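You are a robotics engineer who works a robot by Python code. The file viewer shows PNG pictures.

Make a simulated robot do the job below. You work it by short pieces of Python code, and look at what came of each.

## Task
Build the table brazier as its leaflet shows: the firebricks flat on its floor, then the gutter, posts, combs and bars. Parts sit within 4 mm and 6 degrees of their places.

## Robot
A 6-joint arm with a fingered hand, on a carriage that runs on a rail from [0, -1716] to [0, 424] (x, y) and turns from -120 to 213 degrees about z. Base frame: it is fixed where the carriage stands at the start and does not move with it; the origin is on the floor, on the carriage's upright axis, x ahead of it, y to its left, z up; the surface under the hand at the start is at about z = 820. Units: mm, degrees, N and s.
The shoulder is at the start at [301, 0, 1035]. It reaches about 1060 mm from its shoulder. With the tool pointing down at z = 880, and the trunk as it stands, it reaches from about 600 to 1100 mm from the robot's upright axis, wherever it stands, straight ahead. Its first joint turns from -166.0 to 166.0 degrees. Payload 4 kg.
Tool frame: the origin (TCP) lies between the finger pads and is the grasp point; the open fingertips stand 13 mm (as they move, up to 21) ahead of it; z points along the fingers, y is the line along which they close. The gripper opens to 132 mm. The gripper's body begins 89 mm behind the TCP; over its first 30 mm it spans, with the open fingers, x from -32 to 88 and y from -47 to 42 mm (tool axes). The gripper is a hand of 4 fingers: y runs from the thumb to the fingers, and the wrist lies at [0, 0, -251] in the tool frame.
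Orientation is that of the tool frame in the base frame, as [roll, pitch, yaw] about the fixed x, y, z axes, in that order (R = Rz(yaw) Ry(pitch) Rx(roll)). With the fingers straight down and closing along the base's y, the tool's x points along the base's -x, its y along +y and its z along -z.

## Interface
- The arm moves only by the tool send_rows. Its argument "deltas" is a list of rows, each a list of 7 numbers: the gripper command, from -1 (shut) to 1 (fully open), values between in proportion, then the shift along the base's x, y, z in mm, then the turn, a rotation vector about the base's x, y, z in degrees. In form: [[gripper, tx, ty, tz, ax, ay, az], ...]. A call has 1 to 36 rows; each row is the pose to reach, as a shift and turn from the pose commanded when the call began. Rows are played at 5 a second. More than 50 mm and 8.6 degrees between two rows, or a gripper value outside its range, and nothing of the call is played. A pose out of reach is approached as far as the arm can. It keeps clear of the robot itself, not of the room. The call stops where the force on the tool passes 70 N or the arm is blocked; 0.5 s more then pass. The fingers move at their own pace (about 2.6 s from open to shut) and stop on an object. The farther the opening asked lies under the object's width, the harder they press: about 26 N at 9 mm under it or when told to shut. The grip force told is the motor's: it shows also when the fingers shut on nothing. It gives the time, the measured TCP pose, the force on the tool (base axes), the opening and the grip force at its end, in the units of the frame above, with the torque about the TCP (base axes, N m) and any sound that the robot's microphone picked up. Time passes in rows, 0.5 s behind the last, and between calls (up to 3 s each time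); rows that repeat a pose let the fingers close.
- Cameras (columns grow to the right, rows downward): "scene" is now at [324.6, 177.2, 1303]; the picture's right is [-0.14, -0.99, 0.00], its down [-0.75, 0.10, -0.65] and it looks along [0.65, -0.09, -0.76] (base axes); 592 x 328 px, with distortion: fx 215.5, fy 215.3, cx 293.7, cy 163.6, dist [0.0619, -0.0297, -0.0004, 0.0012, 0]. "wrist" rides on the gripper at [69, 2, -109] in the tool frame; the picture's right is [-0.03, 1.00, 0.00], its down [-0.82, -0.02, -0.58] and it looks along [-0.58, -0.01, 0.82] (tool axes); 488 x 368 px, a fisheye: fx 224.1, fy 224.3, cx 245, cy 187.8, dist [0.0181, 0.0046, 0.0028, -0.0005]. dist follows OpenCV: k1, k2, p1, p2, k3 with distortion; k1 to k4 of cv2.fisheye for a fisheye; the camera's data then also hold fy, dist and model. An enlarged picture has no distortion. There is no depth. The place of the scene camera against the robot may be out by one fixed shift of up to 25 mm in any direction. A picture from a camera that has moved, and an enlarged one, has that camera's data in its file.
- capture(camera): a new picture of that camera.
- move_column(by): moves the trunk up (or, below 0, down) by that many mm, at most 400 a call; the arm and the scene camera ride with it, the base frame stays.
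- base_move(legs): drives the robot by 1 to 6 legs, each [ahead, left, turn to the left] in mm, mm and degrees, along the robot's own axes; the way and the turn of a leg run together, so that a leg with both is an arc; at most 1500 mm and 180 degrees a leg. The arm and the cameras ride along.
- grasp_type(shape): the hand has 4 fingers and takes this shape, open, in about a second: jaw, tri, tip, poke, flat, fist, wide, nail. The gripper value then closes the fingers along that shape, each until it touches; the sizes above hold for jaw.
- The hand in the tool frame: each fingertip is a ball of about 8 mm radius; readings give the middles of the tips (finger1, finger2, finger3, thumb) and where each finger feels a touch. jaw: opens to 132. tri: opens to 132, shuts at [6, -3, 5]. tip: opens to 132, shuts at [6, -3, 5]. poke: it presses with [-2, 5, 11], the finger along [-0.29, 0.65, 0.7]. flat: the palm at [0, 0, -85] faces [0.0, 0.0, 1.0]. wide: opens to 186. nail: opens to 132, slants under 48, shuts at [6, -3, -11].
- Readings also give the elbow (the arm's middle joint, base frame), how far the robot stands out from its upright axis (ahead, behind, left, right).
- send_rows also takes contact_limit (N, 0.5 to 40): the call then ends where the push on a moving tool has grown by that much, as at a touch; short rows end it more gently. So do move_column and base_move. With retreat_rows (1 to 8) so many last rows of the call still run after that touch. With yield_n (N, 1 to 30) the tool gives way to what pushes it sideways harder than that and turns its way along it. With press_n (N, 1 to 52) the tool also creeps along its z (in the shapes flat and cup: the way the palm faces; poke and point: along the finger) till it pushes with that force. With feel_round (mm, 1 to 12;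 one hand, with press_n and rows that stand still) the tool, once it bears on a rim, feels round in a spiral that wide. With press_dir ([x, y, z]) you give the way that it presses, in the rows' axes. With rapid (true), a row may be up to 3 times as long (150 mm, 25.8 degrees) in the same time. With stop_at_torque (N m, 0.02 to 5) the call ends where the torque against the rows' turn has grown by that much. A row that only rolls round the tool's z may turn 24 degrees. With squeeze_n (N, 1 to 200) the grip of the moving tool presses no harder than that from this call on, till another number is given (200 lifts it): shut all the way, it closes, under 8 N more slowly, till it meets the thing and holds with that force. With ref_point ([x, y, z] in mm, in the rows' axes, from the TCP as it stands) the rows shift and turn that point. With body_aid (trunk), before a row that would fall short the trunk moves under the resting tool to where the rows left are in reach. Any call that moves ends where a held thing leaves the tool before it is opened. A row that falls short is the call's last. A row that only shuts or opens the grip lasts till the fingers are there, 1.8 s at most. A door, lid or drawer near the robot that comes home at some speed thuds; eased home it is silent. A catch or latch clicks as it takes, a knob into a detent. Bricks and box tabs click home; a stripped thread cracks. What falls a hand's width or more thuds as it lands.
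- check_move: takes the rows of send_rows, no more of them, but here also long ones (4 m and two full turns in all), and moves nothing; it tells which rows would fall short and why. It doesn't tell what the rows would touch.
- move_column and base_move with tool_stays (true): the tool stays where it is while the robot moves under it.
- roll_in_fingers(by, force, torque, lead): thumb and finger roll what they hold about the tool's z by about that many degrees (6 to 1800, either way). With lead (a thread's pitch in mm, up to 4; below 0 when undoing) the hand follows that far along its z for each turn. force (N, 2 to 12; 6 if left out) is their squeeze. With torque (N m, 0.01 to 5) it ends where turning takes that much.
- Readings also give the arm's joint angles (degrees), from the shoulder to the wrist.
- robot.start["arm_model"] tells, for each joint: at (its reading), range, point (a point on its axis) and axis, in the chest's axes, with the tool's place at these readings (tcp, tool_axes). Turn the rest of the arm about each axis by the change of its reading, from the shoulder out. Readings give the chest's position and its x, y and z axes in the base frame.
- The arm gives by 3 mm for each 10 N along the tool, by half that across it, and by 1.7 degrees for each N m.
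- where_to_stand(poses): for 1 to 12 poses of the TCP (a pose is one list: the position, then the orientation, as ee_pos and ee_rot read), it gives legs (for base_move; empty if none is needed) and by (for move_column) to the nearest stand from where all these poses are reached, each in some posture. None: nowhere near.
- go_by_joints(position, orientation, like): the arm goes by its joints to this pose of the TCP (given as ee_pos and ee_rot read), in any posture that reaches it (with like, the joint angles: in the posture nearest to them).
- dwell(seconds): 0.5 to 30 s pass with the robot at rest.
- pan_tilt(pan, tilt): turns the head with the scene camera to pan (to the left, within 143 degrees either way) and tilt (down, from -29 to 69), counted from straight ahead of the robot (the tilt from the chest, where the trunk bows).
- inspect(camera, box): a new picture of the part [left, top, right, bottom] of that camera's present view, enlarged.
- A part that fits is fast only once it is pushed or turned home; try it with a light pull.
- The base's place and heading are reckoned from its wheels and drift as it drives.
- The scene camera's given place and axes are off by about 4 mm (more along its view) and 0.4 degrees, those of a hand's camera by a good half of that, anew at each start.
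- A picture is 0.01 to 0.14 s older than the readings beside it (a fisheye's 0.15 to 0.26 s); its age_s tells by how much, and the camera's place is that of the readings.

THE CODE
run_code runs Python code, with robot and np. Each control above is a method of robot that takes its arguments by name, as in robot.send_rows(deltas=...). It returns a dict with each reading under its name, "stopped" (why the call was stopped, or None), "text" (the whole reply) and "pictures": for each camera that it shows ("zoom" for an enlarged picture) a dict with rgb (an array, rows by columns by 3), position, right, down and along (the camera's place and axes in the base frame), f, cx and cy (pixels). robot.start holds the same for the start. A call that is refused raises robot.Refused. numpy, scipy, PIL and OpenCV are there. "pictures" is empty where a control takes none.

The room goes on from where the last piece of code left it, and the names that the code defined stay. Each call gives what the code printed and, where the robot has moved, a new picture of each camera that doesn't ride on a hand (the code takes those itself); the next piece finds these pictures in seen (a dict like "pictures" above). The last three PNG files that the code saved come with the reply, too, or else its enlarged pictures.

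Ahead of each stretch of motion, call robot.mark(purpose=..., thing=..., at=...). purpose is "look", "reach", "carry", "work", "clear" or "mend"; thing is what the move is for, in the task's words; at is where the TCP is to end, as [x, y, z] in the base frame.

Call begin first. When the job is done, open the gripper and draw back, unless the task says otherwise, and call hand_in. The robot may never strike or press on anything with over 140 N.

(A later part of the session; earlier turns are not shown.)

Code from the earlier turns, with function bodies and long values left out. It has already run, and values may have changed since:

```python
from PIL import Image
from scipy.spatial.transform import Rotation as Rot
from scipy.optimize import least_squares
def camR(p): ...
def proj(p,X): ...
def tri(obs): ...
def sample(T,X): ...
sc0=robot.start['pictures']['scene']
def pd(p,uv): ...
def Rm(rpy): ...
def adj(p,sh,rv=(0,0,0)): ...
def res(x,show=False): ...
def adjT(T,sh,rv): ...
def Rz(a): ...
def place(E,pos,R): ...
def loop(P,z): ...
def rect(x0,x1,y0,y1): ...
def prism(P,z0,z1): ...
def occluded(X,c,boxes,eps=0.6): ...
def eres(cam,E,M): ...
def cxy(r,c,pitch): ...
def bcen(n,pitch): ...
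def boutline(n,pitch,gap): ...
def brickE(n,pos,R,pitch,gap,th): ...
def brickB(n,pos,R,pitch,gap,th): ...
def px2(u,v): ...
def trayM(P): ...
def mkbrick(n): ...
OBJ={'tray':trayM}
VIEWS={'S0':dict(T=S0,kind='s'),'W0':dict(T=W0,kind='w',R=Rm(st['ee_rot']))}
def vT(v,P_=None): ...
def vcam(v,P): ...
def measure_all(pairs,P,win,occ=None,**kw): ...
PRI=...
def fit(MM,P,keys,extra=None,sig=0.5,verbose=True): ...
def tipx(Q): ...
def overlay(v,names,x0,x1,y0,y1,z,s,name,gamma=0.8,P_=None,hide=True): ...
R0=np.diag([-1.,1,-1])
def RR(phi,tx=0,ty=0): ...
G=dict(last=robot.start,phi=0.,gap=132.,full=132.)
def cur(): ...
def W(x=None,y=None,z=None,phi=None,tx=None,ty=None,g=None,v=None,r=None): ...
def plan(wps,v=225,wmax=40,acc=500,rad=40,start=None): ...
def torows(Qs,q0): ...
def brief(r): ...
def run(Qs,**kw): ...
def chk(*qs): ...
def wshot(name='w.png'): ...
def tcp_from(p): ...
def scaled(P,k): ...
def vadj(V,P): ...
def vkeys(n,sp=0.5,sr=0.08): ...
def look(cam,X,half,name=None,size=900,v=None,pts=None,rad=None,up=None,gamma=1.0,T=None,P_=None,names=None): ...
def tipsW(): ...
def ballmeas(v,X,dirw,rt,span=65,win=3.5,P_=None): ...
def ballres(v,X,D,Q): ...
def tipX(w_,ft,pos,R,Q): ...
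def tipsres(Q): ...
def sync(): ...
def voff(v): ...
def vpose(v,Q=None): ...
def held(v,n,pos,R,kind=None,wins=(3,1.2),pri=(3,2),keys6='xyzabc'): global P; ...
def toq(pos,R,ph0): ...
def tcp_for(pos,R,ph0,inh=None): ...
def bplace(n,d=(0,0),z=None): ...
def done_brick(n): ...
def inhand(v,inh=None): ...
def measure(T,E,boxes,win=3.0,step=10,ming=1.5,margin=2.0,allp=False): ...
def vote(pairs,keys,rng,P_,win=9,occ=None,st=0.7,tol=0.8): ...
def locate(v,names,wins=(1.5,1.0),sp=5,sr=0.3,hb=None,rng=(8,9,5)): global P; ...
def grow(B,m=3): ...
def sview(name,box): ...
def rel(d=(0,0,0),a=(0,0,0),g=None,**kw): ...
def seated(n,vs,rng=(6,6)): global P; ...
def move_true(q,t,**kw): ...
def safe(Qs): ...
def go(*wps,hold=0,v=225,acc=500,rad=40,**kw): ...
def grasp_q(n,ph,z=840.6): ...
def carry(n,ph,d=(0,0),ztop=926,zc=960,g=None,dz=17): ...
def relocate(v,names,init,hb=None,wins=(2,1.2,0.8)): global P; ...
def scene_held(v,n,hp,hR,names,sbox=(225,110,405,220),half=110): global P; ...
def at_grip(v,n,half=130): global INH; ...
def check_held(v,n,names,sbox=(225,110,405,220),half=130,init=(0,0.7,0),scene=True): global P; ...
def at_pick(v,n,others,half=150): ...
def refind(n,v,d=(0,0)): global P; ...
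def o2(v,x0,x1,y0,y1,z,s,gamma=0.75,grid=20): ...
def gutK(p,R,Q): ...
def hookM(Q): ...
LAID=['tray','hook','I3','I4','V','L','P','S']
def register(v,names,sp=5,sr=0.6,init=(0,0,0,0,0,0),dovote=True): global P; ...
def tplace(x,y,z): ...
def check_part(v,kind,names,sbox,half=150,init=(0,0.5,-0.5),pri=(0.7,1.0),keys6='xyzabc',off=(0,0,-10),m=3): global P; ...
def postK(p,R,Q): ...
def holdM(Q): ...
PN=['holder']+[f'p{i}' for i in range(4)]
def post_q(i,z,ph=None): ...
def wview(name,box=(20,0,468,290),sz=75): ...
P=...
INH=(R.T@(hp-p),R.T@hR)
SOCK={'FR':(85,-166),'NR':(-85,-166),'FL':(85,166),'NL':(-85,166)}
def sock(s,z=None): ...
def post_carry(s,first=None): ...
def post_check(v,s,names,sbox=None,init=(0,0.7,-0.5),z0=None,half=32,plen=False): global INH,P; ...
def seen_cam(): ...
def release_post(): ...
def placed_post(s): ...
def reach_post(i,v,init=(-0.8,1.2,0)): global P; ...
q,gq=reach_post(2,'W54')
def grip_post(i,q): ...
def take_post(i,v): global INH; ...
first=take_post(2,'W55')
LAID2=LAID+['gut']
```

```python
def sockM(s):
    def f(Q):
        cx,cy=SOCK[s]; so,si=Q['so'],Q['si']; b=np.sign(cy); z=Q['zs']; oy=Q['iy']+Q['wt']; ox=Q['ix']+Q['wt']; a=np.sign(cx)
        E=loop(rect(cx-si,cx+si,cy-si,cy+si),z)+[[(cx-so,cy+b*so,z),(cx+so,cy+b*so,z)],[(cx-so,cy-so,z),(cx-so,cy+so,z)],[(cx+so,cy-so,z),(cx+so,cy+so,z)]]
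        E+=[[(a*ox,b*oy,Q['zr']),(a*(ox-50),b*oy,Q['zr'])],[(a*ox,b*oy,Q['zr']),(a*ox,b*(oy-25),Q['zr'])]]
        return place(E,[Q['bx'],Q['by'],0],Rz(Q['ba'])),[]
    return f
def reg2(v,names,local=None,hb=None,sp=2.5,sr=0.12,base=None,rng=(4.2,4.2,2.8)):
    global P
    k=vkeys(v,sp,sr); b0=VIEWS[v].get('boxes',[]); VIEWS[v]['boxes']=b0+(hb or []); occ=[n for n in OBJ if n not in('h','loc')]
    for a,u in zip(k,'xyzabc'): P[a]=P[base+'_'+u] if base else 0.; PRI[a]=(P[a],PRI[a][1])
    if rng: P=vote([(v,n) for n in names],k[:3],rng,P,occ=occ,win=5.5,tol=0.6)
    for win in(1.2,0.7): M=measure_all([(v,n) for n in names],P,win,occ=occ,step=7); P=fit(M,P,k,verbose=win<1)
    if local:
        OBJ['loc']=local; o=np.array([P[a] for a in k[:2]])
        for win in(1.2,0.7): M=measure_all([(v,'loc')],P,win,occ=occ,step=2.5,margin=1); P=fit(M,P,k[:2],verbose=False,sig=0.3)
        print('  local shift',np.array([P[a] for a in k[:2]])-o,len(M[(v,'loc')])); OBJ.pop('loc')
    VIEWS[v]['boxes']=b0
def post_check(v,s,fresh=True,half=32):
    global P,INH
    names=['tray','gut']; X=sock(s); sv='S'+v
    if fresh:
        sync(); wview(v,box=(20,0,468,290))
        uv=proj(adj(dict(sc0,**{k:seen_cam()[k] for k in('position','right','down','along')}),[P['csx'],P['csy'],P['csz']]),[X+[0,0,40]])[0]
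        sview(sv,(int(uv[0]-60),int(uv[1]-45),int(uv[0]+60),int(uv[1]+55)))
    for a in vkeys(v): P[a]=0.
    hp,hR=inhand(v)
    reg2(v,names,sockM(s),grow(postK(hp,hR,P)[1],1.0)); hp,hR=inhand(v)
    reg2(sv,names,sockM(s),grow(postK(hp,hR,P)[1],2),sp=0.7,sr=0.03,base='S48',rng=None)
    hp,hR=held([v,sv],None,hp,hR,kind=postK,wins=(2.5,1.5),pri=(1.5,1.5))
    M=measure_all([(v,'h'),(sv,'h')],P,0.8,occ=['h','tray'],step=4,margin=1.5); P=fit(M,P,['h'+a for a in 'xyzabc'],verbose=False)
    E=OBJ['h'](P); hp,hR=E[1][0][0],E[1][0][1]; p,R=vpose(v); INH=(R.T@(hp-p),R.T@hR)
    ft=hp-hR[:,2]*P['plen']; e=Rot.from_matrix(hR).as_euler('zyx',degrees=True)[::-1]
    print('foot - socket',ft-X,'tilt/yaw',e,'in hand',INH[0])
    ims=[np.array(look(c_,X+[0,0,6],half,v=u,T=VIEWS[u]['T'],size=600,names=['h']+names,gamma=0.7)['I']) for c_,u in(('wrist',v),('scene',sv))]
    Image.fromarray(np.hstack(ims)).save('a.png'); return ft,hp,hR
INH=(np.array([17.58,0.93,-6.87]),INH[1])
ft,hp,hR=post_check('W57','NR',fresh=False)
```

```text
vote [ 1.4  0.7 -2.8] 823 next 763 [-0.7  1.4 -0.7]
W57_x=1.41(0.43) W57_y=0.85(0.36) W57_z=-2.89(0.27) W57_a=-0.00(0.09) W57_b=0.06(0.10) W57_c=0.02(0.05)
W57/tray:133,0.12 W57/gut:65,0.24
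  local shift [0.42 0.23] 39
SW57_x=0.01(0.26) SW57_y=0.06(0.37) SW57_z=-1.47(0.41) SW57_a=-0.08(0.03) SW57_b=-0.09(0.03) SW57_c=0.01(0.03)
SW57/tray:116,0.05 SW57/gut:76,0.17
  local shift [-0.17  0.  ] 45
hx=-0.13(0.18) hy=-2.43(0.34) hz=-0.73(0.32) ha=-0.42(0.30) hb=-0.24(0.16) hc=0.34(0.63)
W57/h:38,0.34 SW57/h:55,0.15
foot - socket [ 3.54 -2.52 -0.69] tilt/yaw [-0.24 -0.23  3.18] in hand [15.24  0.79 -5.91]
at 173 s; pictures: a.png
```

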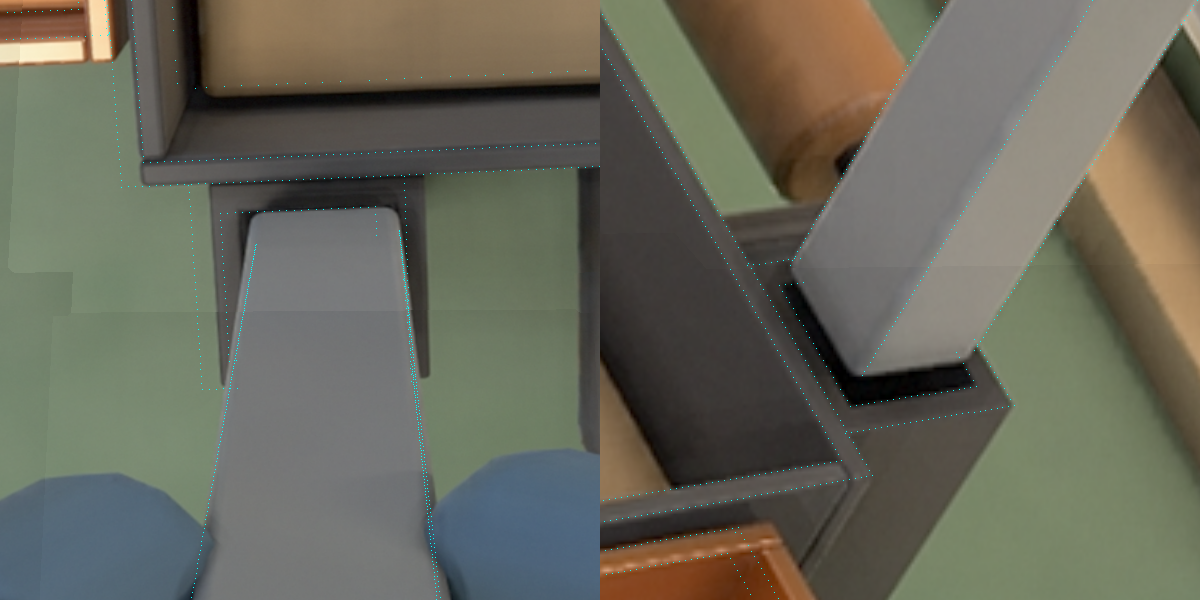

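```python
def vote2(v,sets,keys,rng,P_,occ,prior,win=5.5,st=0.5,tol=0.55,ps=2.5):
    MM_={}
    for n,step,wt in sets: MM_[n]=(measure_all([(v,n)],P_,win,occ=occ,allp=True,step=step,margin=1)[(v,n)],wt)
    def rr(Q): return np.concatenate([eres(vcam(v,Q),OBJ[n](Q)[0],M) for n,(M,_) in MM_.items()])
    r0=rr(P_); J=[]
    for k in keys:
        Q=dict(P_); Q[k]+=0.5; J.append((rr(Q)-r0)*2)
    J=np.array(J).T; wt=np.concatenate([[min(m[3],15)**.8*w_ for m in M] for M,w_ in MM_.values()])
    grid=np.stack(np.meshgrid(*[np.arange(-a,a+.01,st) for a in rng],indexing='ij'),-1).reshape(-1,len(keys))
    sc=np.concatenate([np.exp(-0.5*((r0[None]+g_@J.T)/tol)**2)@wt for g_ in np.array_split(grid,max(1,len(grid)//2000))])
    sc=sc*(0.8+0.2*np.exp(-0.5*(np.linalg.norm(grid-prior,axis=1)/ps)**2))
    b=grid[np.argmax(sc)]; far=np.linalg.norm(grid-b,axis=1)>2.2
    print('vote',b,round(sc.max()),'next',round(sc[far].max()),grid[far][np.argmax(sc[far])])
    Q=dict(P_)
    for k,a in zip(keys,b): Q[k]+=float(a)
    return Q
def reg2(v,names,local=None,hb=None,sp=2.5,sr=0.12,base=None,rng=(4,4,3),prior=(0,0.7,-0.5)):
    global P
    k=vkeys(v,sp,sr); b0=VIEWS[v].get('boxes',[]); VIEWS[v]['boxes']=b0+(hb or []); occ=[n for n in OBJ if n not in('h','loc')]
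    for a,u in zip(k,'xyzabc'): P[a]=P[base+'_'+u] if base else 0.; PRI[a]=(P[a],PRI[a][1])
    if local: OBJ['loc']=local
    if rng: P=vote2(v,[(n,8,1) for n in names]+([('loc',2.5,1.5)] if local else []),k[:3],rng,P,occ,np.array(prior))
    for win in(1.0,0.7): M=measure_all([(v,n) for n in names],P,win,occ=occ,step=7); P=fit(M,P,k,verbose=win<1)
    if local:
        o=np.array([P[a] for a in k[:2]])
        for win in(1.2,0.7): M=measure_all([(v,'loc')],P,win,occ=occ,step=2.5,margin=1); P=fit(M,P,k[:2],verbose=False,sig=0.3)
        print('  local shift',np.array([P[a] for a in k[:2]])-o,len(M[(v,'loc')])); OBJ.pop('loc')
    VIEWS[v]['boxes']=b0
INH=(np.array([17.58,0.93,-6.87]),RR(-90).T@Rz(0.5))
ft,hp,hR=post_check('W57','NR',fresh=False)
```

```text
vote [-0.5  1.5 -1. ] 2293 next 1992 [-0.5  2.   1.5]
W57_x=-0.03(0.43) W57_y=1.17(0.38) W57_z=-0.87(0.30) W57_a=0.03(0.09) W57_b=0.12(0.11) W57_c=0.02(0.05)
W57/tray:140,0.13 W57/gut:44,0.56
  local shift [0.05 0.28] 55
SW57_x=0.01(0.26) SW57_y=0.06(0.37) SW57_z=-1.47(0.41) SW57_a=-0.08(0.03) SW57_b=-0.09(0.03) SW57_c=0.01(0.03)
SW57/tray:118,0.05 SW57/gut:76,0.17
  local shift [-0.19 -0.  ] 50
hx=-0.04(0.17) hy=-1.34(0.25) hz=-0.03(0.30) ha=1.51(0.23) hb=-0.10(0.15) hc=2.05(0.73)
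W57/h:37,0.13 SW57/h:55,0.20
foot - socket [1.32 0.47 2.09] tilt/yaw [0.73 0.03 2.42] in hand [16.13  0.93 -6.68]
at 173 s; pictures: a.png
```

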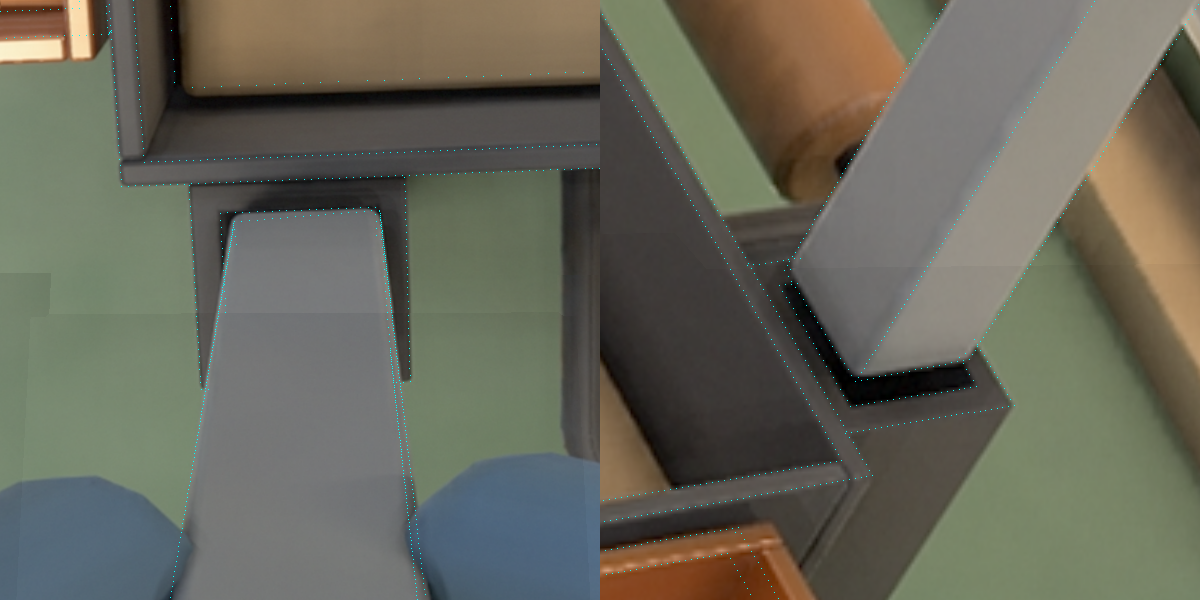

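```python
z0=cur()[2]; ztop0=hp[2]
r=go(rel((-0.9,-0.6,-0.8),r=1),rel((-0.9,-0.6,-11)),v=20,contact_limit=3,hold=1); print(z0-cur()[2])
if not r['stopped']:
    r=go(rel((0,0,-42)),v=40,contact_limit=5); print('post top',ztop0-(z0-cur()[2]))
```

```text
t=174.3 q=[ 605.3  -129.9   981.5   -90.5    -0.8     0.21] F=[-0.9, 0.6, -0.5] T=[0.0, -0.01, 0.02] gap=8.0 grip=25.7 | stop: None | touch: [[17.6, 8.7, 4.2], -, -, [18.6, -7.5, 4.2]] ; joints allow a turn about the tool's z of: [200.0, -140.0]
10.89928893199999
t=176.6 q=[ 605.3  -126.4   945.2   -90.5    -0.8     0.11] F=[-1.5, 0.4, 2.1] T=[0.02, 0.05, 0.03] gap=8.7 grip=25.6 | stop: stopped in row 6: the force on the tool changed by as much as was asked; the commanded pose now lies on the row's line, as far along as the tool got | touch: [[17.9, 9.5, 3.9], -, -, [18.3, -7.2, 3.7]] ; joints allow a turn about the tool's z of: [200.0, -140.0] ; stopped in row 6: the force on the tool changed by as much as was asked; the commanded pose now lies on the row's line, as far along as the tool got
post top 950.7326954171921
at 177 s; pictures: scene
```

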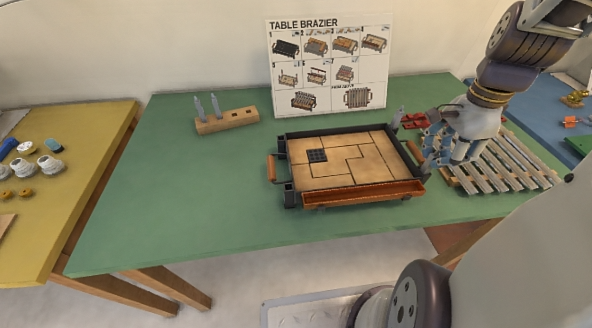

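```python
release_post(); placed_post('NR')
q,gq=reach_post(1,'W58')
```

```text
t=178.2 q=[ 605.4  -126.3   944.8   -90.7    -0.9     0.11] F=[-0.4, -0.3, -0.1] T=[-0.02, 0.01, 0.0] gap=37.1 grip=0.1 | stop: None | mean force: [-0.09, -0.25, 0.95] ; joints allow a turn about the tool's z of: [200.0, -140.0]
t=182.6 q=[963.4  393.8  954.4  -76.    -0.17   0.27] F=[0.9, 0.0, 0.5] T=[0.01, -0.01, -0.01] gap=40.2 grip=0.0 | stop: None | mean force: [0.35, 0.26, -0.53] ; joints allow a turn about the tool's z of: [160.0, -180.0]
W58_x=0.17(0.41) W58_y=1.02(0.54) W58_z=-1.55(0.50) W58_a=-0.07(0.14) W58_b=-0.20(0.12) W58_c=-0.09(0.08)
W58/holder:52,0.13 W58/p0:8,0.16 W58/p1:21,0.12
[962.31 394.89 952.59 -76.13  -0.29   0.01] [961.32 397.29 919.5  -76.5    0.     0.  ]
at 183 s; pictures: scene, a.png
```

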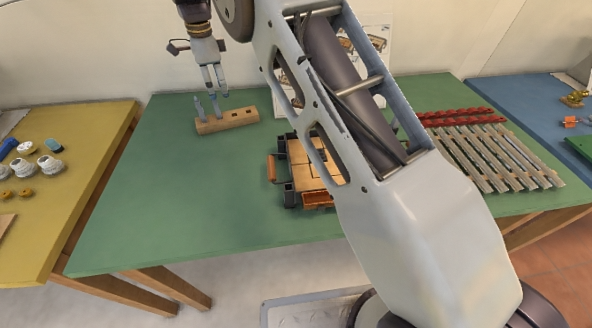

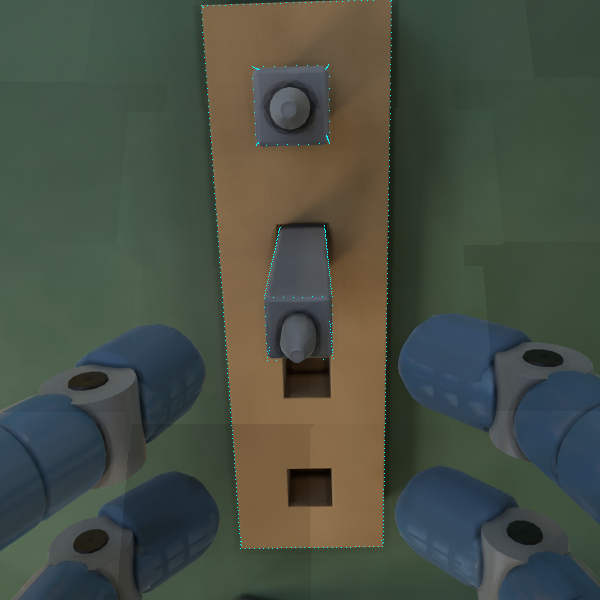

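```python
def post_carry(s,first):
    q=tcp_for(sock(s,P['zs']+P['plen']+6),Rz(P['ba']),-90); print(q); assert abs(q[3]+90)<5
    c=cur(); u=q[:2]-c[:2]; u/=np.linalg.norm(u)
    wps=[first[0],W(*(c[:2]+u*25),c[2]+80,r=25),W(*(q[:2]-u*60),1015,*q[3:],r=30),W(*(q[:2]-u*3),1010,r=8),W(*q,v=60)]
    r=go(*wps,v=200,acc=350,hold=2); assert not r['stopped']; return r
grip_post(1,q)
first=take_post(1,'W59')
robot.mark(purpose='carry',thing='post',at=[604,203,947])
r=post_carry('NL',first)
ft,hp,hR=post_check('W60','NL')
```

```text
t=183.7 q=[959.3  399.1  920.2  -76.6    0.44   0.31] F=[-0.5, -1.0, -0.5] T=[0.01, 0.05, -0.01] gap=26.9 grip=0.1 | stop: None | joints allow a turn about the tool's z of: [160.0, -180.0]
t=185.8 q=[959.4  399.1  919.9  -76.5    0.25   0.26] F=[-0.3, 0.5, -0.6] T=[0.01, 0.02, -0.01] gap=9.2 grip=26.3 | stop: None | mean force: [0.02, 0.0, 0.08] ; touch: [[17.4, 9.0, 4.5], -, -, [17.8, -7.1, 4.0]] ; joints allow a turn about the tool's z of: [160.0, -180.0]
[[17.5, 14.5, 4.2], [-17.5, 5.1, 4.0], [-18.4, -5.0, 3.6], [18.1, -11.0, 3.5]]
W59_x=-1.07(0.57) W59_y=0.55(0.47) W59_z=-0.51(0.65) W59_a=-0.18(0.17) W59_b=-0.12(0.19) W59_c=-0.05(0.20)
W59/holder:23,0.05 W59/p0:21,0.26
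hx=-0.77(0.20) hy=-0.43(0.33) ha=-0.38(0.34) hb=-0.22(0.20)
W59/h:31,0.07
[15.92  0.93 -6.38]
[603.73 205.08 995.34 -90.14   0.42   0.13]
t=188.1 q=[ 836.8   327.4  1010.3   -81.7     0.26   -0.37] F=[-0.3, 1.2, 1.1] T=[0.01, 0.02, 0.02] gap=0.0 grip=8.6 | stop: stopped in row 9: the held thing left the tool; the commanded pose is now the measured one | joints allow a turn about the tool's z of: [150.0, -180.0] ; heard: thud, thud ; stopped in row 9: the held thing left the tool; the commanded pose is now the measured one
Traceback (most recent call last):
  File "code95", line 10, in <module>
    r=post_carry('NL',first)
  File "code95", line 6, in post_carry
    r=go(*wps,v=200,acc=350,hold=2); assert not r['stopped']; return r
                                            ^^^^^^^^^^^^^^^^
AssertionError
at 188 s; pictures: scene, 2519_zoom.png, 2520_zoom.png, 2521_zoom.png
```

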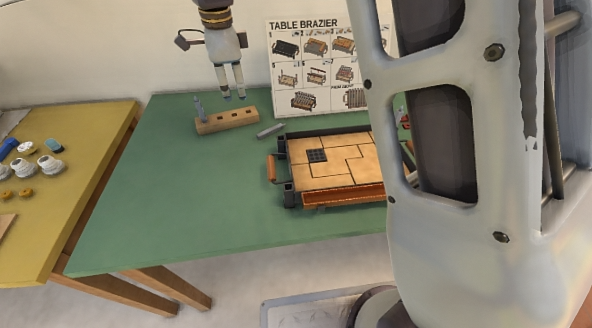

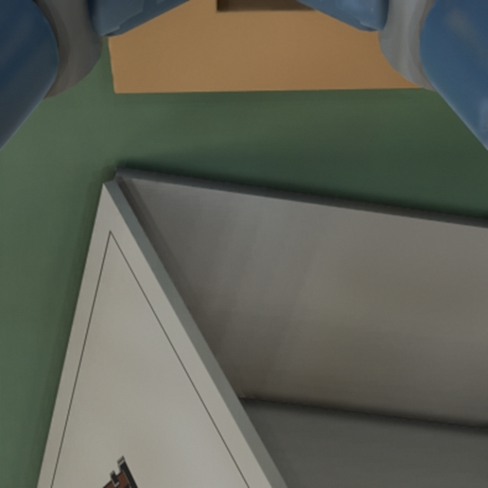

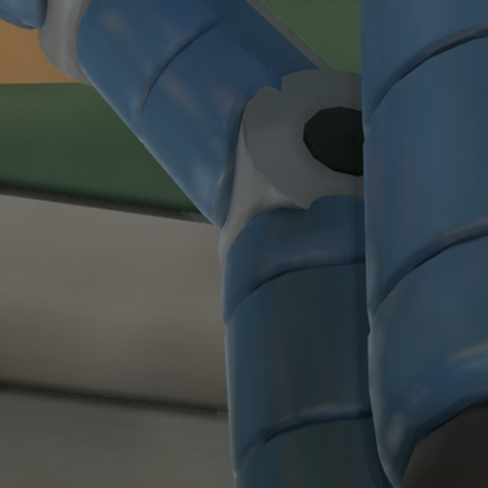

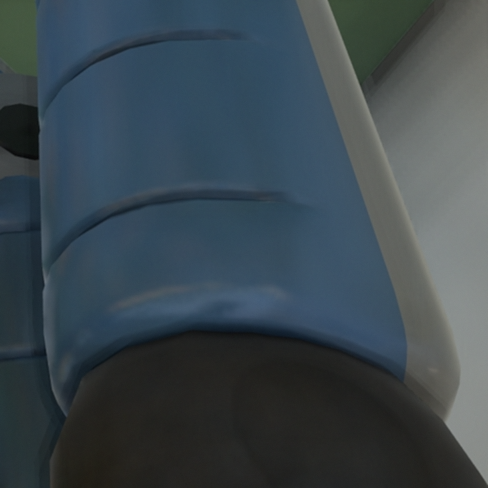

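```python
OBJ.pop('h',None)
T=sview('S61',(185,80,345,180)); sync(); wview('W61',box=(20,0,468,300))
reg2('S61',['tray','holder','p0'],sp=0.7,sr=0.03,base='S48',rng=None)
reg2('W61',['tray','holder','p0'])
a=o2('S61',780,980,170,370,835,3.4,grid=50); b=o2('W61',780,980,170,370,835,3.4,grid=50)
Image.fromarray(np.hstack([a,b])).save('a.png'); print(G['last']['joint angles'])
```

```text
S61_x=-0.63(0.27) S61_y=0.32(0.27) S61_z=-0.84(0.34) S61_a=-0.04(0.02) S61_b=-0.11(0.02) S61_c=0.00(0.02)
S61/tray:132,0.11 S61/holder:78,0.14 S61/p0:38,0.25
vote [-1. -2.  1.] 1102 next 1021 [-1.5  0.5  0.5]
W61_x=-0.30(0.32) W61_y=-2.09(0.39) W61_z=0.89(0.21) W61_a=-0.00(0.08) W61_b=0.10(0.05) W61_c=-0.04(0.02)
W61/tray:59,0.17 W61/holder:89,0.27 W61/p0:39,0.45
[-25.1, 27.6, 0.0, 88.7, 0.1, 63.3, 16.2]
at 188 s; pictures: a.png
```

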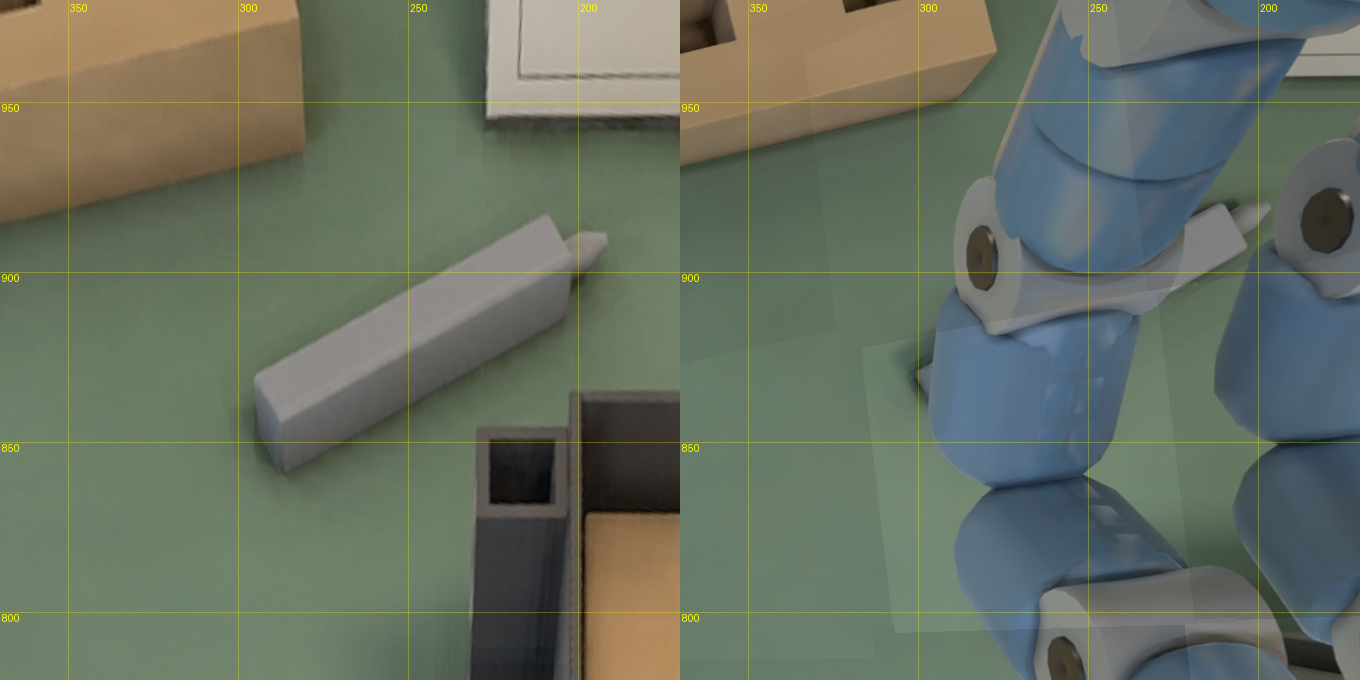

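```python
AM=robot.start['arm_model']
def fk(j):
    R=np.array(AM['tool_axes']).T.copy(); p=np.array(AM['tcp'],float); pts=[np.array(a,float) for a in AM['point']]
    for i in range(6,-1,-1):
        ax=np.array(AM['axis'][i]); 
        if not ax.any(): continue
        D=Rot.from_rotvec(ax/np.linalg.norm(ax)*np.radians(j[i]-AM['at'][i])).as_matrix(); o=np.array(AM['point'][i])
        p=o+D@(p-o); R=D@R
        for k in range(i+1,7): pts[k]=o+D@(pts[k]-o)
    return p,R,pts
def ik(p,R,j0,chest):
    idx=[0,1,3,4,5,6]
    def f(x):
        j=np.zeros(7); j[idx]=x; a,B,_=fk(j); return np.r_[a+chest-p,Rot.from_matrix(B@R.T).as_rotvec()*200]
    o=least_squares(f,np.array(j0,float)[idx]); j=np.zeros(7); j[idx]=o.x; return j,np.abs(o.fun).max()
ch=np.array(G['last']['chest position']); j0=G['last']['joint angles']; print(fk(j0)[0]+ch,cur())
def lyR(a):  # post z axis (to the pin) along heading a, post x axis up
    d=np.array([np.cos(np.radians(a)),np.sin(np.radians(a)),0]); x=np.array([0,0,1.]); return np.c_[x,np.cross(d,x),d]
P.update(lx=910.,ly=206.,la=-61.3)
OBJ['lie']=lambda Q: postK([Q['lx'],Q['ly'],Q['zt']+Q['pw']],lyR(Q['la']),Q)
for win in(4,2,1):
    M=measure_all([('S61','lie')],P,win,occ=['lie'],step=5); P=fit(M,P,['lx','ly','la'],verbose=win==1)
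def Rfrom(z,x):
    z=np.array(z,float); z/=np.linalg.norm(z); x=np.array(x,float); x-=z*(x@z); x/=np.linalg.norm(x); return np.c_[x,np.cross(z,x),z]
def track(Ps,j,chest,n=12):
    out=[]
    for (p0,Ra),(p1,Rb) in zip(Ps[:-1],Ps[1:]):
        rv=Rot.from_matrix(Rb@Ra.T).as_rotvec()
        for u in np.linspace(0,1,n+1)[1:]: j,e=ik(np.array(p0)*(1-u)+np.array(p1)*u,Rot.from_rotvec(rv*u).as_matrix()@Ra,j,chest)
        out.append(j); print('   ',np.round(p1),np.round(j),round(e,2),'wrist',np.round(fk(j)[2][5]+chest),'elbow',np.round(fk(j)[2][3]+chest))
    return out
d=lyR(P['la'])[:,2]; pk=np.array([P['lx'],P['ly'],835])-d*26; c=cur(); s12,c12=np.sin(np.radians(12)),np.cos(np.radians(12))
for name,sg in(('camera at pin end',1),('camera at foot end',-1)):
    Rp=Rfrom(-np.array([0,0,c12])-d*s12,sg*d)
    for zd in((0,-1,0),(1,0,0)):
        for dz in(0,150):
            print(name,zd,dz); Ri=Rfrom(np.array(zd)*c12+[0,0,-s12],[0,0,sg]); chest=ch+[0,0,dz]
            Ps=[(c[:3],RR(c[3]))]+([((880,260,950),RR(-160))] if sg>0 else [])+[(pk,Rp),(pk+[-30,30,120],Rp),((774.6,221,978),Ri),((774.6,221,930),Ri)]
            _=track(Ps,j0,chest)
```

```text
[ 834.25  332.21 1010.5 ] [ 834.74  327.71 1010.17  -81.66    0.25   -0.43    0.  ]
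lx=910.63(0.21) ly=205.13(0.23) la=-61.04(0.21)
S61/lie:67,0.13
camera at pin end (0, -1, 0) 0
    [880 260 950] [-17.  33.   0.  89.  -0.  58.  87.] 0.0 wrist [ 880.  260. 1201.] elbow [ 556.  160. 1368.]
    [898. 228. 835.] [ -9.  45.   0.  88.  14.  52. 151.] 0.0 wrist [ 923.  182. 1081.] elbow [ 625.  134. 1308.]
    [868. 258. 955.] [-12.  33.   0.  89.  13.  62. 157.] 0.0 wrist [ 893.  212. 1201.] elbow [ 562.  139. 1367.]
    [775. 221. 978.] [-39.  47.   0.  93. -51. 104. 239.] 0.0 wrist [ 775.  467. 1030.] elbow [ 564.  296. 1294.]
    [775. 221. 930.] [-39.  52.   0.  93. -51. 101. 243.] 0.0 wrist [775. 467. 982.] elbow [ 580.  308. 1265.]
camera at pin end (0, -1, 0) 150
    [880 260 950] [-17.  45.   0.  94.  -0.  41.  87.] 0.0 wrist [ 880.  260. 1201.] elbow [ 614.  178. 1458.]
    [898. 228. 835.] [ -9.  59.   0.  86.  18.  40. 146.] 0.0 wrist [ 923.  182. 1081.] elbow [ 681.  143. 1368.]
    [868. 258. 955.] [-12.  45.   0.  94.  16.  46. 152.] 0.0 wrist [ 893.  212. 1201.] elbow [ 622.  153. 1457.]
    [775. 221. 978.] [-39.  63.   0.  89. -50.  96. 248.] 0.0 wrist [ 775.  467. 1030.] elbow [ 609.  332. 1342.]
    [775. 221. 930.] [-39.  69.   0.  86. -50.  95. 250.] 0.0 wrist [775. 467. 982.] elbow [ 619.  340. 1303.]
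camera at pin end (1, 0, 0) 0
    [880 260 950] [-17.  33.   0.  89.  -0.  58.  87.] 0.0 wrist [ 880.  260. 1201.] elbow [ 556.  160. 1368.]
    [898. 228. 835.] [ -9.  45.   0.  88.  14.  52. 151.] 0.0 wrist [ 923.  182. 1081.] elbow [ 625.  134. 1308.]
    [868. 258. 955.] [-12.  33.   0.  89.  13.  62. 157.] 0.0 wrist [ 893.  212. 1201.] elbow [ 562.  139. 1367.]
    [775. 221. 978.] [ -31.   24.    0.  153. -148.   76.  269.] 0.0 wrist [ 529.  221. 1030.] elbow [ 483.  193. 1405.]
    [775. 221. 930.] [ -31.   35.    0.  153. -149.   84.  274.] 0.0 wrist [529. 221. 982.] elbow [ 536.  226. 1360.]
camera at pin end (1, 0, 0) 150
    [880 260 950] [-17.  45.   0.  94.  -0.  41.  87.] 0.0 wrist [ 880.  260. 1201.] elbow [ 614.  178. 1458.]
    [898. 228. 835.] [ -9.  59.   0.  86.  18.  40. 146.] 0.0 wrist [ 923.  182. 1081.] elbow [ 681.  143. 1368.]
    [868. 258. 955.] [-12.  45.   0.  94.  16.  46. 152.] 0.0 wrist [ 893.  212. 1201.] elbow [ 622.  153. 1457.]
    [775. 221. 978.] [ -31.   55.    0.  147. -149.   97.  281.] 0.0 wrist [ 529.  221. 1030.] elbow [ 619.  276. 1393.]
    [775. 221. 930.] [ -31.   64.    0.  143. -149.  101.  284.] 0.0 wrist [529. 221. 982.] elbow [ 641.  290. 1337.]
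camera at foot end (0, -1, 0) 0
    [898. 228. 835.] [ -9.  45.   0.  88.  14.  52. -29.] 0.0 wrist [ 923.  182. 1081.] elbow [ 625.  134. 1308.]
    [868. 258. 955.] [-12.  33.   0.  89.  13.  62. -23.] 0.0 wrist [ 893.  212. 1201.] elbow [ 562.  139. 1367.]
    [775. 221. 978.] [-39.  47.   0.  93. -51. 104.  59.] 0.0 wrist [ 775.  467. 1030.] elbow [ 564.  296. 1294.]
    [775. 221. 930.] [-39.  52.   0.  93. -51. 101.  63.] 0.0 wrist [775. 467. 982.] elbow [ 580.  308. 1265.]
camera at foot end (0, -1, 0) 150
    [898. 228. 835.] [ -9.  59.   0.  87.  18.  40. -34.] 0.0 wrist [ 923.  182. 1081.] elbow [ 681.  143. 1369.]
    [868. 258. 955.] [-12.  45.   0.  94.  16.  46. -28.] 0.0 wrist [ 893.  212. 1201.] elbow [ 622.  153. 1457.]
    [775. 221. 978.] [-39.  63.   0.  89. -50.  96.  68.] 0.0 wrist [ 775.  467. 1030.] elbow [ 609.  332. 1342.]
    [775. 221. 930.] [-39.  69.   0.  86. -50.  95.  70.] 0.0 wrist [775. 467. 982.] elbow [ 619.  340. 1303.]
camera at foot end (1, 0, 0) 0
    [898. 228. 835.] [ -9.  45.   0.  88.  14.  52. -29.] 0.0 wrist [ 923.  182. 1081.] elbow [ 625.  134. 1308.]
    [868. 258. 955.] [-12.  33.   0.  89.  13.  62. -23.] 0.0 wrist [ 893.  212. 1201.] elbow [ 562.  139. 1367.]
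    [775. 221. 978.] [ -31.   24.    0.  153. -148.   76.   89.] 0.0 wrist [ 529.  221. 1030.] elbow [ 483.  193. 1405.]
    [775. 221. 930.] [ -31.   35.    0.  153. -149.   84.   94.] 0.0 wrist [529. 221. 982.] elbow [ 536.  226. 1360.]
camera at foot end (1, 0, 0) 150
    [898. 228. 835.] [ -9.  59.   0.  87.  18.  40. -34.] 0.0 wrist [ 923.  182. 1081.] elbow [ 681.  143. 1369.]
    [868. 258. 955.] [-12.  45.   0.  94.  16.  46. -28.] 0.0 wrist [ 893.  212. 1201.] elbow [ 622.  153. 1457.]
    [775. 221. 978.] [ -31.   55.    0.  147. -149.   97.  101.] 0.0 wrist [ 529.  221. 1030.] elbow [ 619.  276. 1393.]
    [775. 221. 930.] [ -31.   64.    0.  143. -149.  101.  104.] 0.0 wrist [529. 221. 982.] elbow [ 641.  290. 1337.]
at 188 s; pictures: none, as the robot has not moved
```

```python
pk=np.array([P['lx'],P['ly'],835.8])-d*25
for pit in(0,3):
  s_,c_=np.sin(np.radians(pit)),np.cos(np.radians(pit))
  Rp=Rfrom(-np.array([0,0,c_])-d*s_,-d); Ri=Rfrom([0,-c_,-s_],[0,0,-1])
  for dz in(0,100):
    print(pit,dz); _=track([(c[:3],RR(c[3])),(pk,Rp),(pk+[-20,30,110],Rp),((774.6,230,978),Ri),((774.6,230,927),Ri),((774.6,275,935),Ri)],j0,ch+[0,0,dz])
print(toq(pk,Rp,-60),toq(pk,Ri,-90))
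```

```text
0 0
    [899. 227. 836.] [-14.  43.   0.  92.  -0.  46. -15.] 0.0 wrist [ 899.  227. 1087.] elbow [ 609.  157. 1320.]
    [879. 257. 946.] [-17.  33.   0.  90.  -0.  57. -12.] 0.0 wrist [ 879.  257. 1197.] elbow [ 556.  159. 1368.]
    [775. 230. 978.] [-40.  53.   0.  90. -56. 112.  61.] 0.0 wrist [775. 481. 978.] elbow [ 579.  317. 1257.]
    [775. 230. 927.] [-40.  59.   0.  89. -55. 110.  64.] 0.0 wrist [775. 481. 927.] elbow [ 594.  329. 1222.]
    [775. 275. 935.] [-43.  60.   0.  82. -53. 115.  61.] 0.0 wrist [775. 526. 935.] elbow [ 585.  348. 1209.]
0 100
    [899. 227. 836.] [-14.  52.   0.  92.  -0.  37. -15.] 0.0 wrist [ 899.  227. 1087.] elbow [ 650.  167. 1365.]
    [879. 257. 946.] [-17.  41.   0.  94.  -0.  46. -12.] 0.0 wrist [ 879.  257. 1197.] elbow [ 594.  171. 1431.]
    [775. 230. 978.] [-40.  64.   0.  86. -54. 109.  67.] 0.0 wrist [775. 481. 978.] elbow [ 606.  339. 1285.]
    [775. 230. 927.] [-40.  70.   0.  83. -53. 107.  69.] 0.0 wrist [775. 481. 927.] elbow [ 616.  348. 1243.]
    [775. 275. 935.] [-43.  71.   0.  76. -52. 111.  65.] 0.0 wrist [775. 526. 935.] elbow [ 604.  366. 1232.]
3 0
    [899. 227. 836.] [-12.  43.   0.  91.   4.  47. -19.] 0.0 wrist [ 905.  215. 1087.] elbow [ 613.  151. 1318.]
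    [879. 257. 946.] [-16.  34.   0.  89.   3.  58. -15.] 0.0 wrist [ 885.  245. 1197.] elbow [ 559.  154. 1366.]
    [775. 230. 978.] [-40.  52.   0.  91. -55. 110.  60.] 0.0 wrist [775. 481. 991.] elbow [ 575.  313. 1265.]
    [775. 230. 927.] [-40.  57.   0.  89. -53. 108.  64.] 0.0 wrist [775. 481. 940.] elbow [ 590.  326. 1232.]
    [775. 275. 935.] [-43.  59.   0.  83. -52. 112.  61.] 0.0 wrist [775. 526. 948.] elbow [ 582.  345. 1219.]
3 100
    [899. 227. 836.] [-12.  52.   0.  91.   5.  38. -20.] 0.0 wrist [ 905.  215. 1087.] elbow [ 653.  160. 1363.]
    [879. 257. 946.] [-16.  41.   0.  93.   4.  47. -16.] 0.0 wrist [ 885.  245. 1197.] elbow [ 598.  165. 1430.]
    [775. 230. 978.] [-40.  62.   0.  87. -53. 106.  66.] 0.0 wrist [775. 481. 991.] elbow [ 603.  336. 1296.]
    [775. 230. 927.] [-40.  68.   0.  84. -52. 105.  69.] 0.0 wrist [775. 481. 940.] elbow [ 614.  346. 1255.]
    [775. 275. 935.] [-43.  70.   0.  77. -50. 109.  65.] 0.0 wrist [775. 526. 948.] elbow [ 602.  364. 1243.]
[898.52 227.01 835.8  -61.04   2.62   1.45] [898.52 227.01 835.8  -90.   -87.    -0.  ]
at 188 s; pictures: none, as the robot has not moved
```

```python
def toq(pos,R,ph0):
    z=-R[:,2]; ax=np.cross([0,0,1],z); s=np.linalg.norm(ax); t=ax/s*np.degrees(np.arctan2(s,z[2])) if s>1e-9 else np.zeros(3)
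    Rp=Rot.from_rotvec(np.radians(-t)).as_matrix()@R@R0.T; ph=np.degrees(np.arctan2(Rp[1,0],Rp[0,0])); ph+=360*np.round((ph0-ph)/360)
    return np.r_[pos,ph,t[0],t[1]]
def cur():
    r=G['last']; return np.r_[toq(np.array(r['ee_pos']),Rm(r['ee_rot']),G['phi']),G['gap']]
gq=toq(pk,Rp,-60)
robot.mark(purpose='mend',thing='post',at=[round(a) for a in pk])
r=robot.grasp_type(shape='jaw'); G['last']=r; G['gap']=132.; brief(r)
r=go(W(gq[0]-8,gq[1]+12,930,*gq[3:],g=50,r=40),W(gq[0],gq[1],866,*gq[3:],g=36),v=150,hold=3); print(r['fingertips'])
sync(); wview('W62'); relocate('W62',['lie','holder'],(0,0.5,-0.5),wins=(4,2,1)); p,R=vpose('W62'); q=toq(p,R,-61); print(q,gq)
for win in(2,1):
    M=measure_all([('W62','lie'),('S61','lie')],P,win,occ=['lie'],step=4); P=fit(M,P,['lx','ly','la'],verbose=win==1)
_=look('wrist',[P['lx']-20,P['ly']+35,830],90,'a.png',v='W62',T=VIEWS['W62']['T'],names=['lie','holder'],size=800)
```

```text
t=189.0 q=[ 836.8   328.1  1008.6   -81.6     0.24   -0.27] F=[0.8, 0.4, -0.1] T=[0.0, 0.01, 0.02] gap=124.0 grip=0.1 | stop: None | 
t=191.7 q=[897.9  228.3  865.5  -61.2    2.49   1.48] F=[0.2, -0.6, -0.3] T=[-0.01, 0.01, 0.0] gap=36.3 grip=0.0 | stop: None | mean force: [-0.16, -0.18, -0.38] ; joints allow a turn about the tool's z of: [190.0, -150.0]
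[[17.6, 25.2, 5.3], [-18.0, 24.7, 4.7], [-18.0, -23.2, 4.7], [17.1, -25.2, 4.7]]
W62_x=-0.68(0.54) W62_y=0.77(0.65) W62_z=3.59(0.46) W62_a=-0.01(0.20) W62_b=0.52(0.20) W62_c=-0.30(0.12)
W62/lie:36,0.28 W62/holder:37,0.17
[896.24 229.61 869.62 -61.46   2.52   1.81] [898.52 227.01 835.8  -61.04   2.62   1.45]
lx=910.51(0.11) ly=205.30(0.13) la=-61.17(0.11)
W62/lie:88,0.33 S61/lie:83,0.18
at 192 s; pictures: scene, a.png
```

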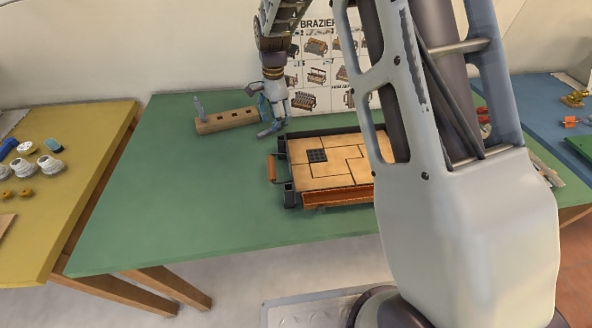

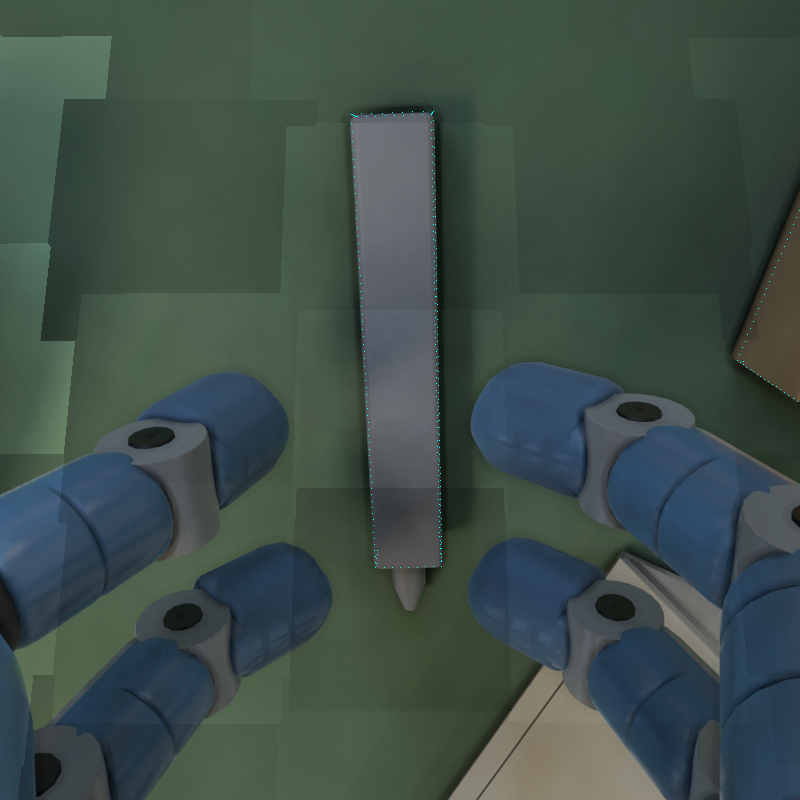

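```python
r=go(rel((1.3,-1.8,-12),(0.2,0,0),r=4),rel((1.3,-1.8,-34),(0.2,0,0)),v=40,contact_limit=2.5); print(tipsW())
assert r['stopped']
c=cur(); c[2]+=0.6; r=run(np.array([np.r_[c[:6],0]]*4),squeeze_n=16); print(r['fingertips'])
sync(); wview('W63',box=(60,0,430,290)); vkeys('W63')
hp,hR=held('W63',None,[P['lx'],P['ly'],P['zt']+P['pw']],lyR(P['la']),kind=postK,wins=(3,1.5,0.8),pri=(1.5,0.7)); p,R=vpose('W63'); INH=(R.T@(hp-p),R.T@hR); print(INH[0],INH[1],toq(p,R,-61))
_=look('wrist',hp-hR[:,2]*45,80,'a.png',v='W63',T=VIEWS['W63']['T'],names=['h'],size=800)
```

```text
t=193.8 q=[899.3  225.7  835.4  -61.2    2.49   1.48] F=[-0.1, 0.4, 1.6] T=[-0.05, 0.0, -0.01] gap=36.5 grip=0.0 | stop: stopped in row 5: the force on the tool changed by as much as was asked; the commanded pose now lies on the row's line, as far along as the tool got | touch: [-, -, [-23.6, -25.7, 13.8], -] ; joints allow a turn about the tool's z of: [190.0, -150.0] ; stopped in row 5: the force on the tool changed by as much as was asked; the commanded pose now lies on the row's line, as far along as the tool got
[[912.73 254.19 831.89]
 [930.23 222.14 829.44]
 [885.02 197.69 830.25]
 [868.87 228.73 831.62]]
t=195.9 q=[900.9  226.7  835.9  -61.2    2.49   1.48] F=[0.5, 0.9, 0.0] T=[-0.02, 0.01, -0.02] gap=11.3 grip=16.3 | stop: None | mean force: [-0.53, 0.05, -0.06] ; touch: [[17.8, 10.2, 5.4], [-18.3, 9.0, 4.1], [-18.1, -7.6, 4.0], [18.4, -5.8, 5.3]] ; joints allow a turn about the tool's z of: [190.0, -150.0]
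[[18.2, 15.2, 5.3], [-18.0, 14.7, 3.1], [-18.2, -11.9, 3.6], [17.6, -10.9, 5.2]]
hx=3.74(0.45) hy=0.76(0.74) hz=0.42(0.99) ha=0.04(0.67) hb=0.20(0.68) hc=-0.75(0.20)
W63/h:31,0.14
[-23.9    1.12   7.08] [[ 0.05  0.01 -1.  ]
 [ 0.   -1.   -0.01]
 [-1.   -0.   -0.05]] [901.92 226.12 835.83 -61.19   2.49   1.29]
at 196 s; pictures: scene, a.png
```

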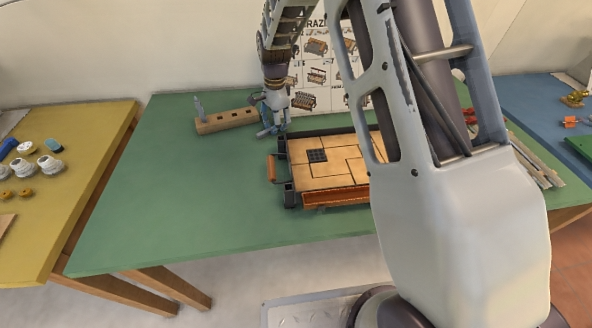

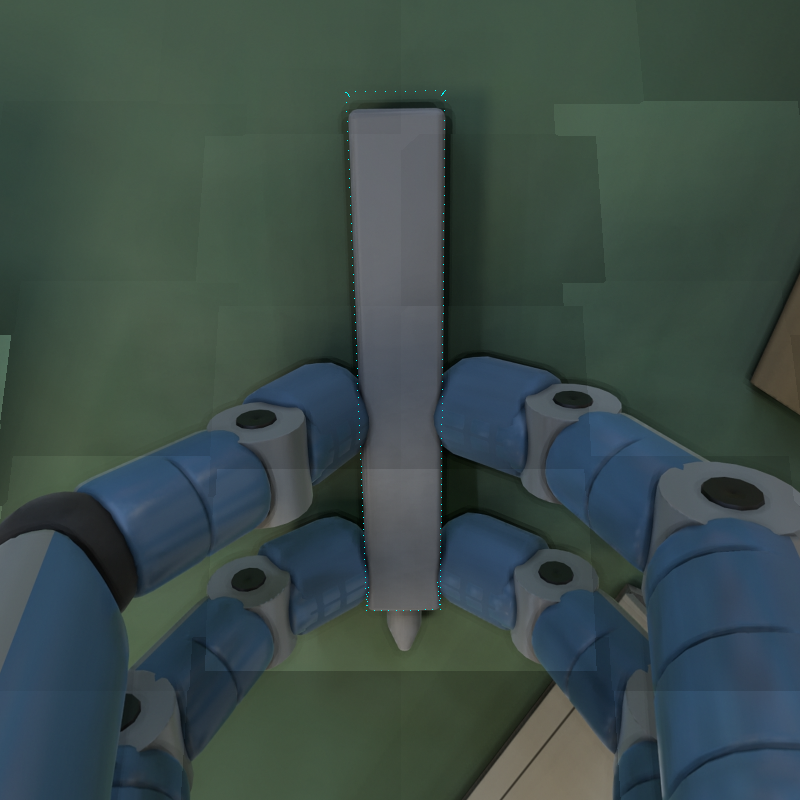

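```python
P['plen']=98.5
for win in(3,1.5,0.8):
    M=measure_all([('S61','lie')],P,win,occ=['lie'],step=3,margin=1.5); P=fit(M,P,['lx','ly','la','plen','pw'],verbose=win<1)
a=look('scene',[887,249,828],70,v='S61',T=VIEWS['S61']['T'],names=['lie'],size=700)
hp,hR=held('W63',None,hp+[0,0,-1],hR,kind=postK,wins=(3.5,1.5,0.8),pri=(2,0.5)); p,R=vpose('W63'); INH=(R.T@(hp-p),R.T@hR); print(INH[0],INH[1])
b=look('wrist',hp-hR[:,2]*45,70,v='W63',T=VIEWS['W63']['T'],names=['h'],size=700)
Image.fromarray(np.hstack([np.array(a['I']),np.array(b['I'])])).save('a.png')
```

```text
lx=912.36(0.22) ly=205.24(0.20) la=-61.05(0.18) plen=99.08(0.28) pw=7.33(0.04)
S61/lie:98,0.07
hx=0.49(0.23) hy=-0.63(0.30) hz=0.99(0.67) ha=0.36(0.49) hb=0.20(0.49) hc=0.03(0.19)
W63/h:42,0.42
[-24.69   1.25   7.05] [[ 0.04  0.01 -1.  ]
 [ 0.   -1.   -0.01]
 [-1.   -0.   -0.04]]
at 196 s; pictures: a.png
```

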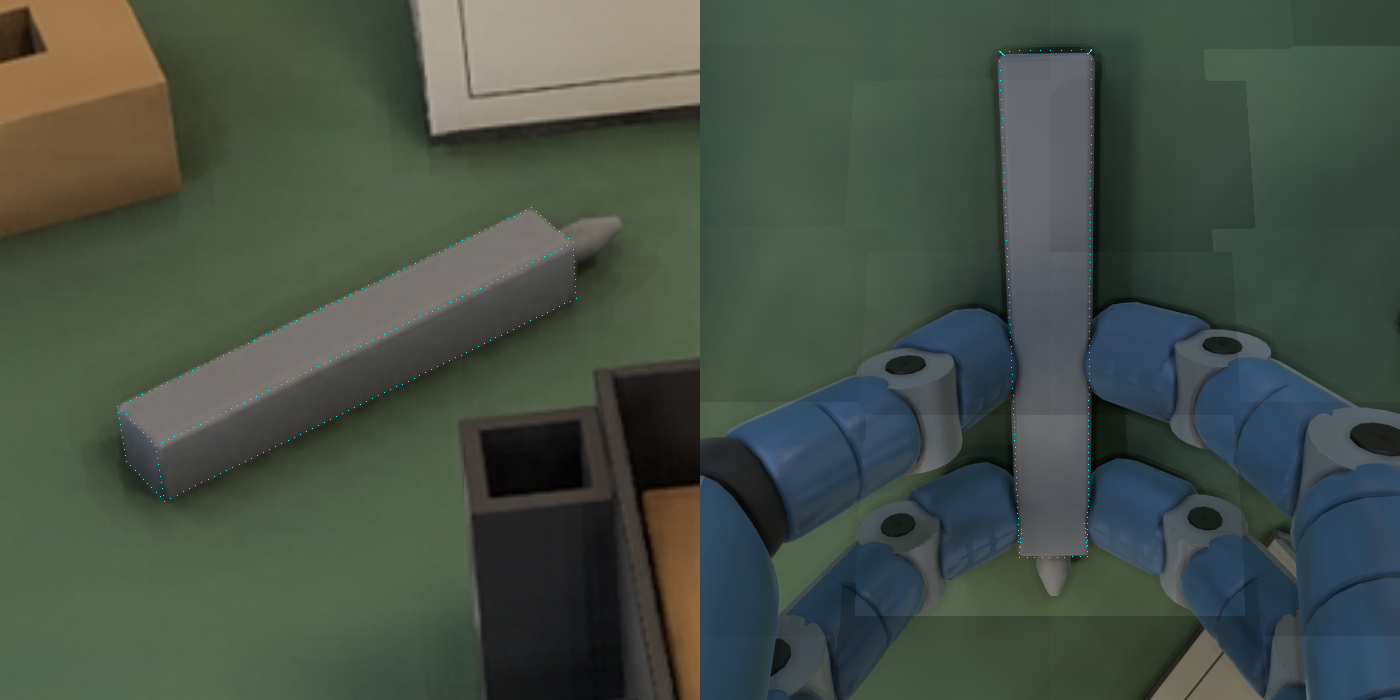

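```python
P['plen']=99.6; P['pw']=7.85
INH=(np.array([-24.7,1.25,7.5]),INH[1]); OBJ.pop('lie'); OBJ.pop('h',None)
q=tcp_for(sock('FL',P['zs']+P['plen']+8),Rz(P['ba']+90),-90); c=cur(); print(q); assert abs(q[3]+90)<5 and abs(q[4]+87)<4
robot.mark(purpose='mend',thing='post',at=[round(q[0]),round(q[1]),927])
r=go(W(c[0],c[1],c[2]+25,v=50,r=10),W(c[0]-25,c[1]+15,950,c[3]-3,-10,1,r=40),W(q[0]+15,q[1]+8,1000,*q[3:],r=15),W(*q,v=50),v=160,acc=250,hold=3)
assert not r['stopped']; print(r['joint angles'],r['fingertips'])
sync(); wview('W64',box=(20,0,468,290)); vkeys('W64'); hp,hR=inhand('W64')
_=look('wrist',sock('FL')+[0,0,25],90,'a.png',v='W64',T=VIEWS['W64']['T'],names=['tray','gut','FR','NR'],size=900,up=[0,0,1],gamma=0.7)
```

```text
[773.14 229.27 978.77 -89.15 -87.73  -0.24]
t=200.4 q=[770.2  227.8  978.7  -89.02 -87.76   0.19] F=[0.2, -0.6, -0.3] T=[-0.01, 0.03, -0.02] gap=11.3 grip=15.9 | stop: None | mean force: [-0.38, 0.04, -1.06] ; touch: [[18.9, 9.8, 5.3], [-18.3, 8.4, 3.4], [-19.1, -6.8, 4.2], [18.3, -6.1, 5.0]] ; joints allow a turn about the tool's z of: [110.0, -230.0]
[-40.7, 51.8, 0.0, 91.5, -54.5, 110.7, 59.7] [[18.2, 15.2, 5.3], [-18.0, 14.7, 3.1], [-18.2, -11.9, 3.6], [17.6, -10.9, 5.2]]
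at 200 s; pictures: scene, a.png
```

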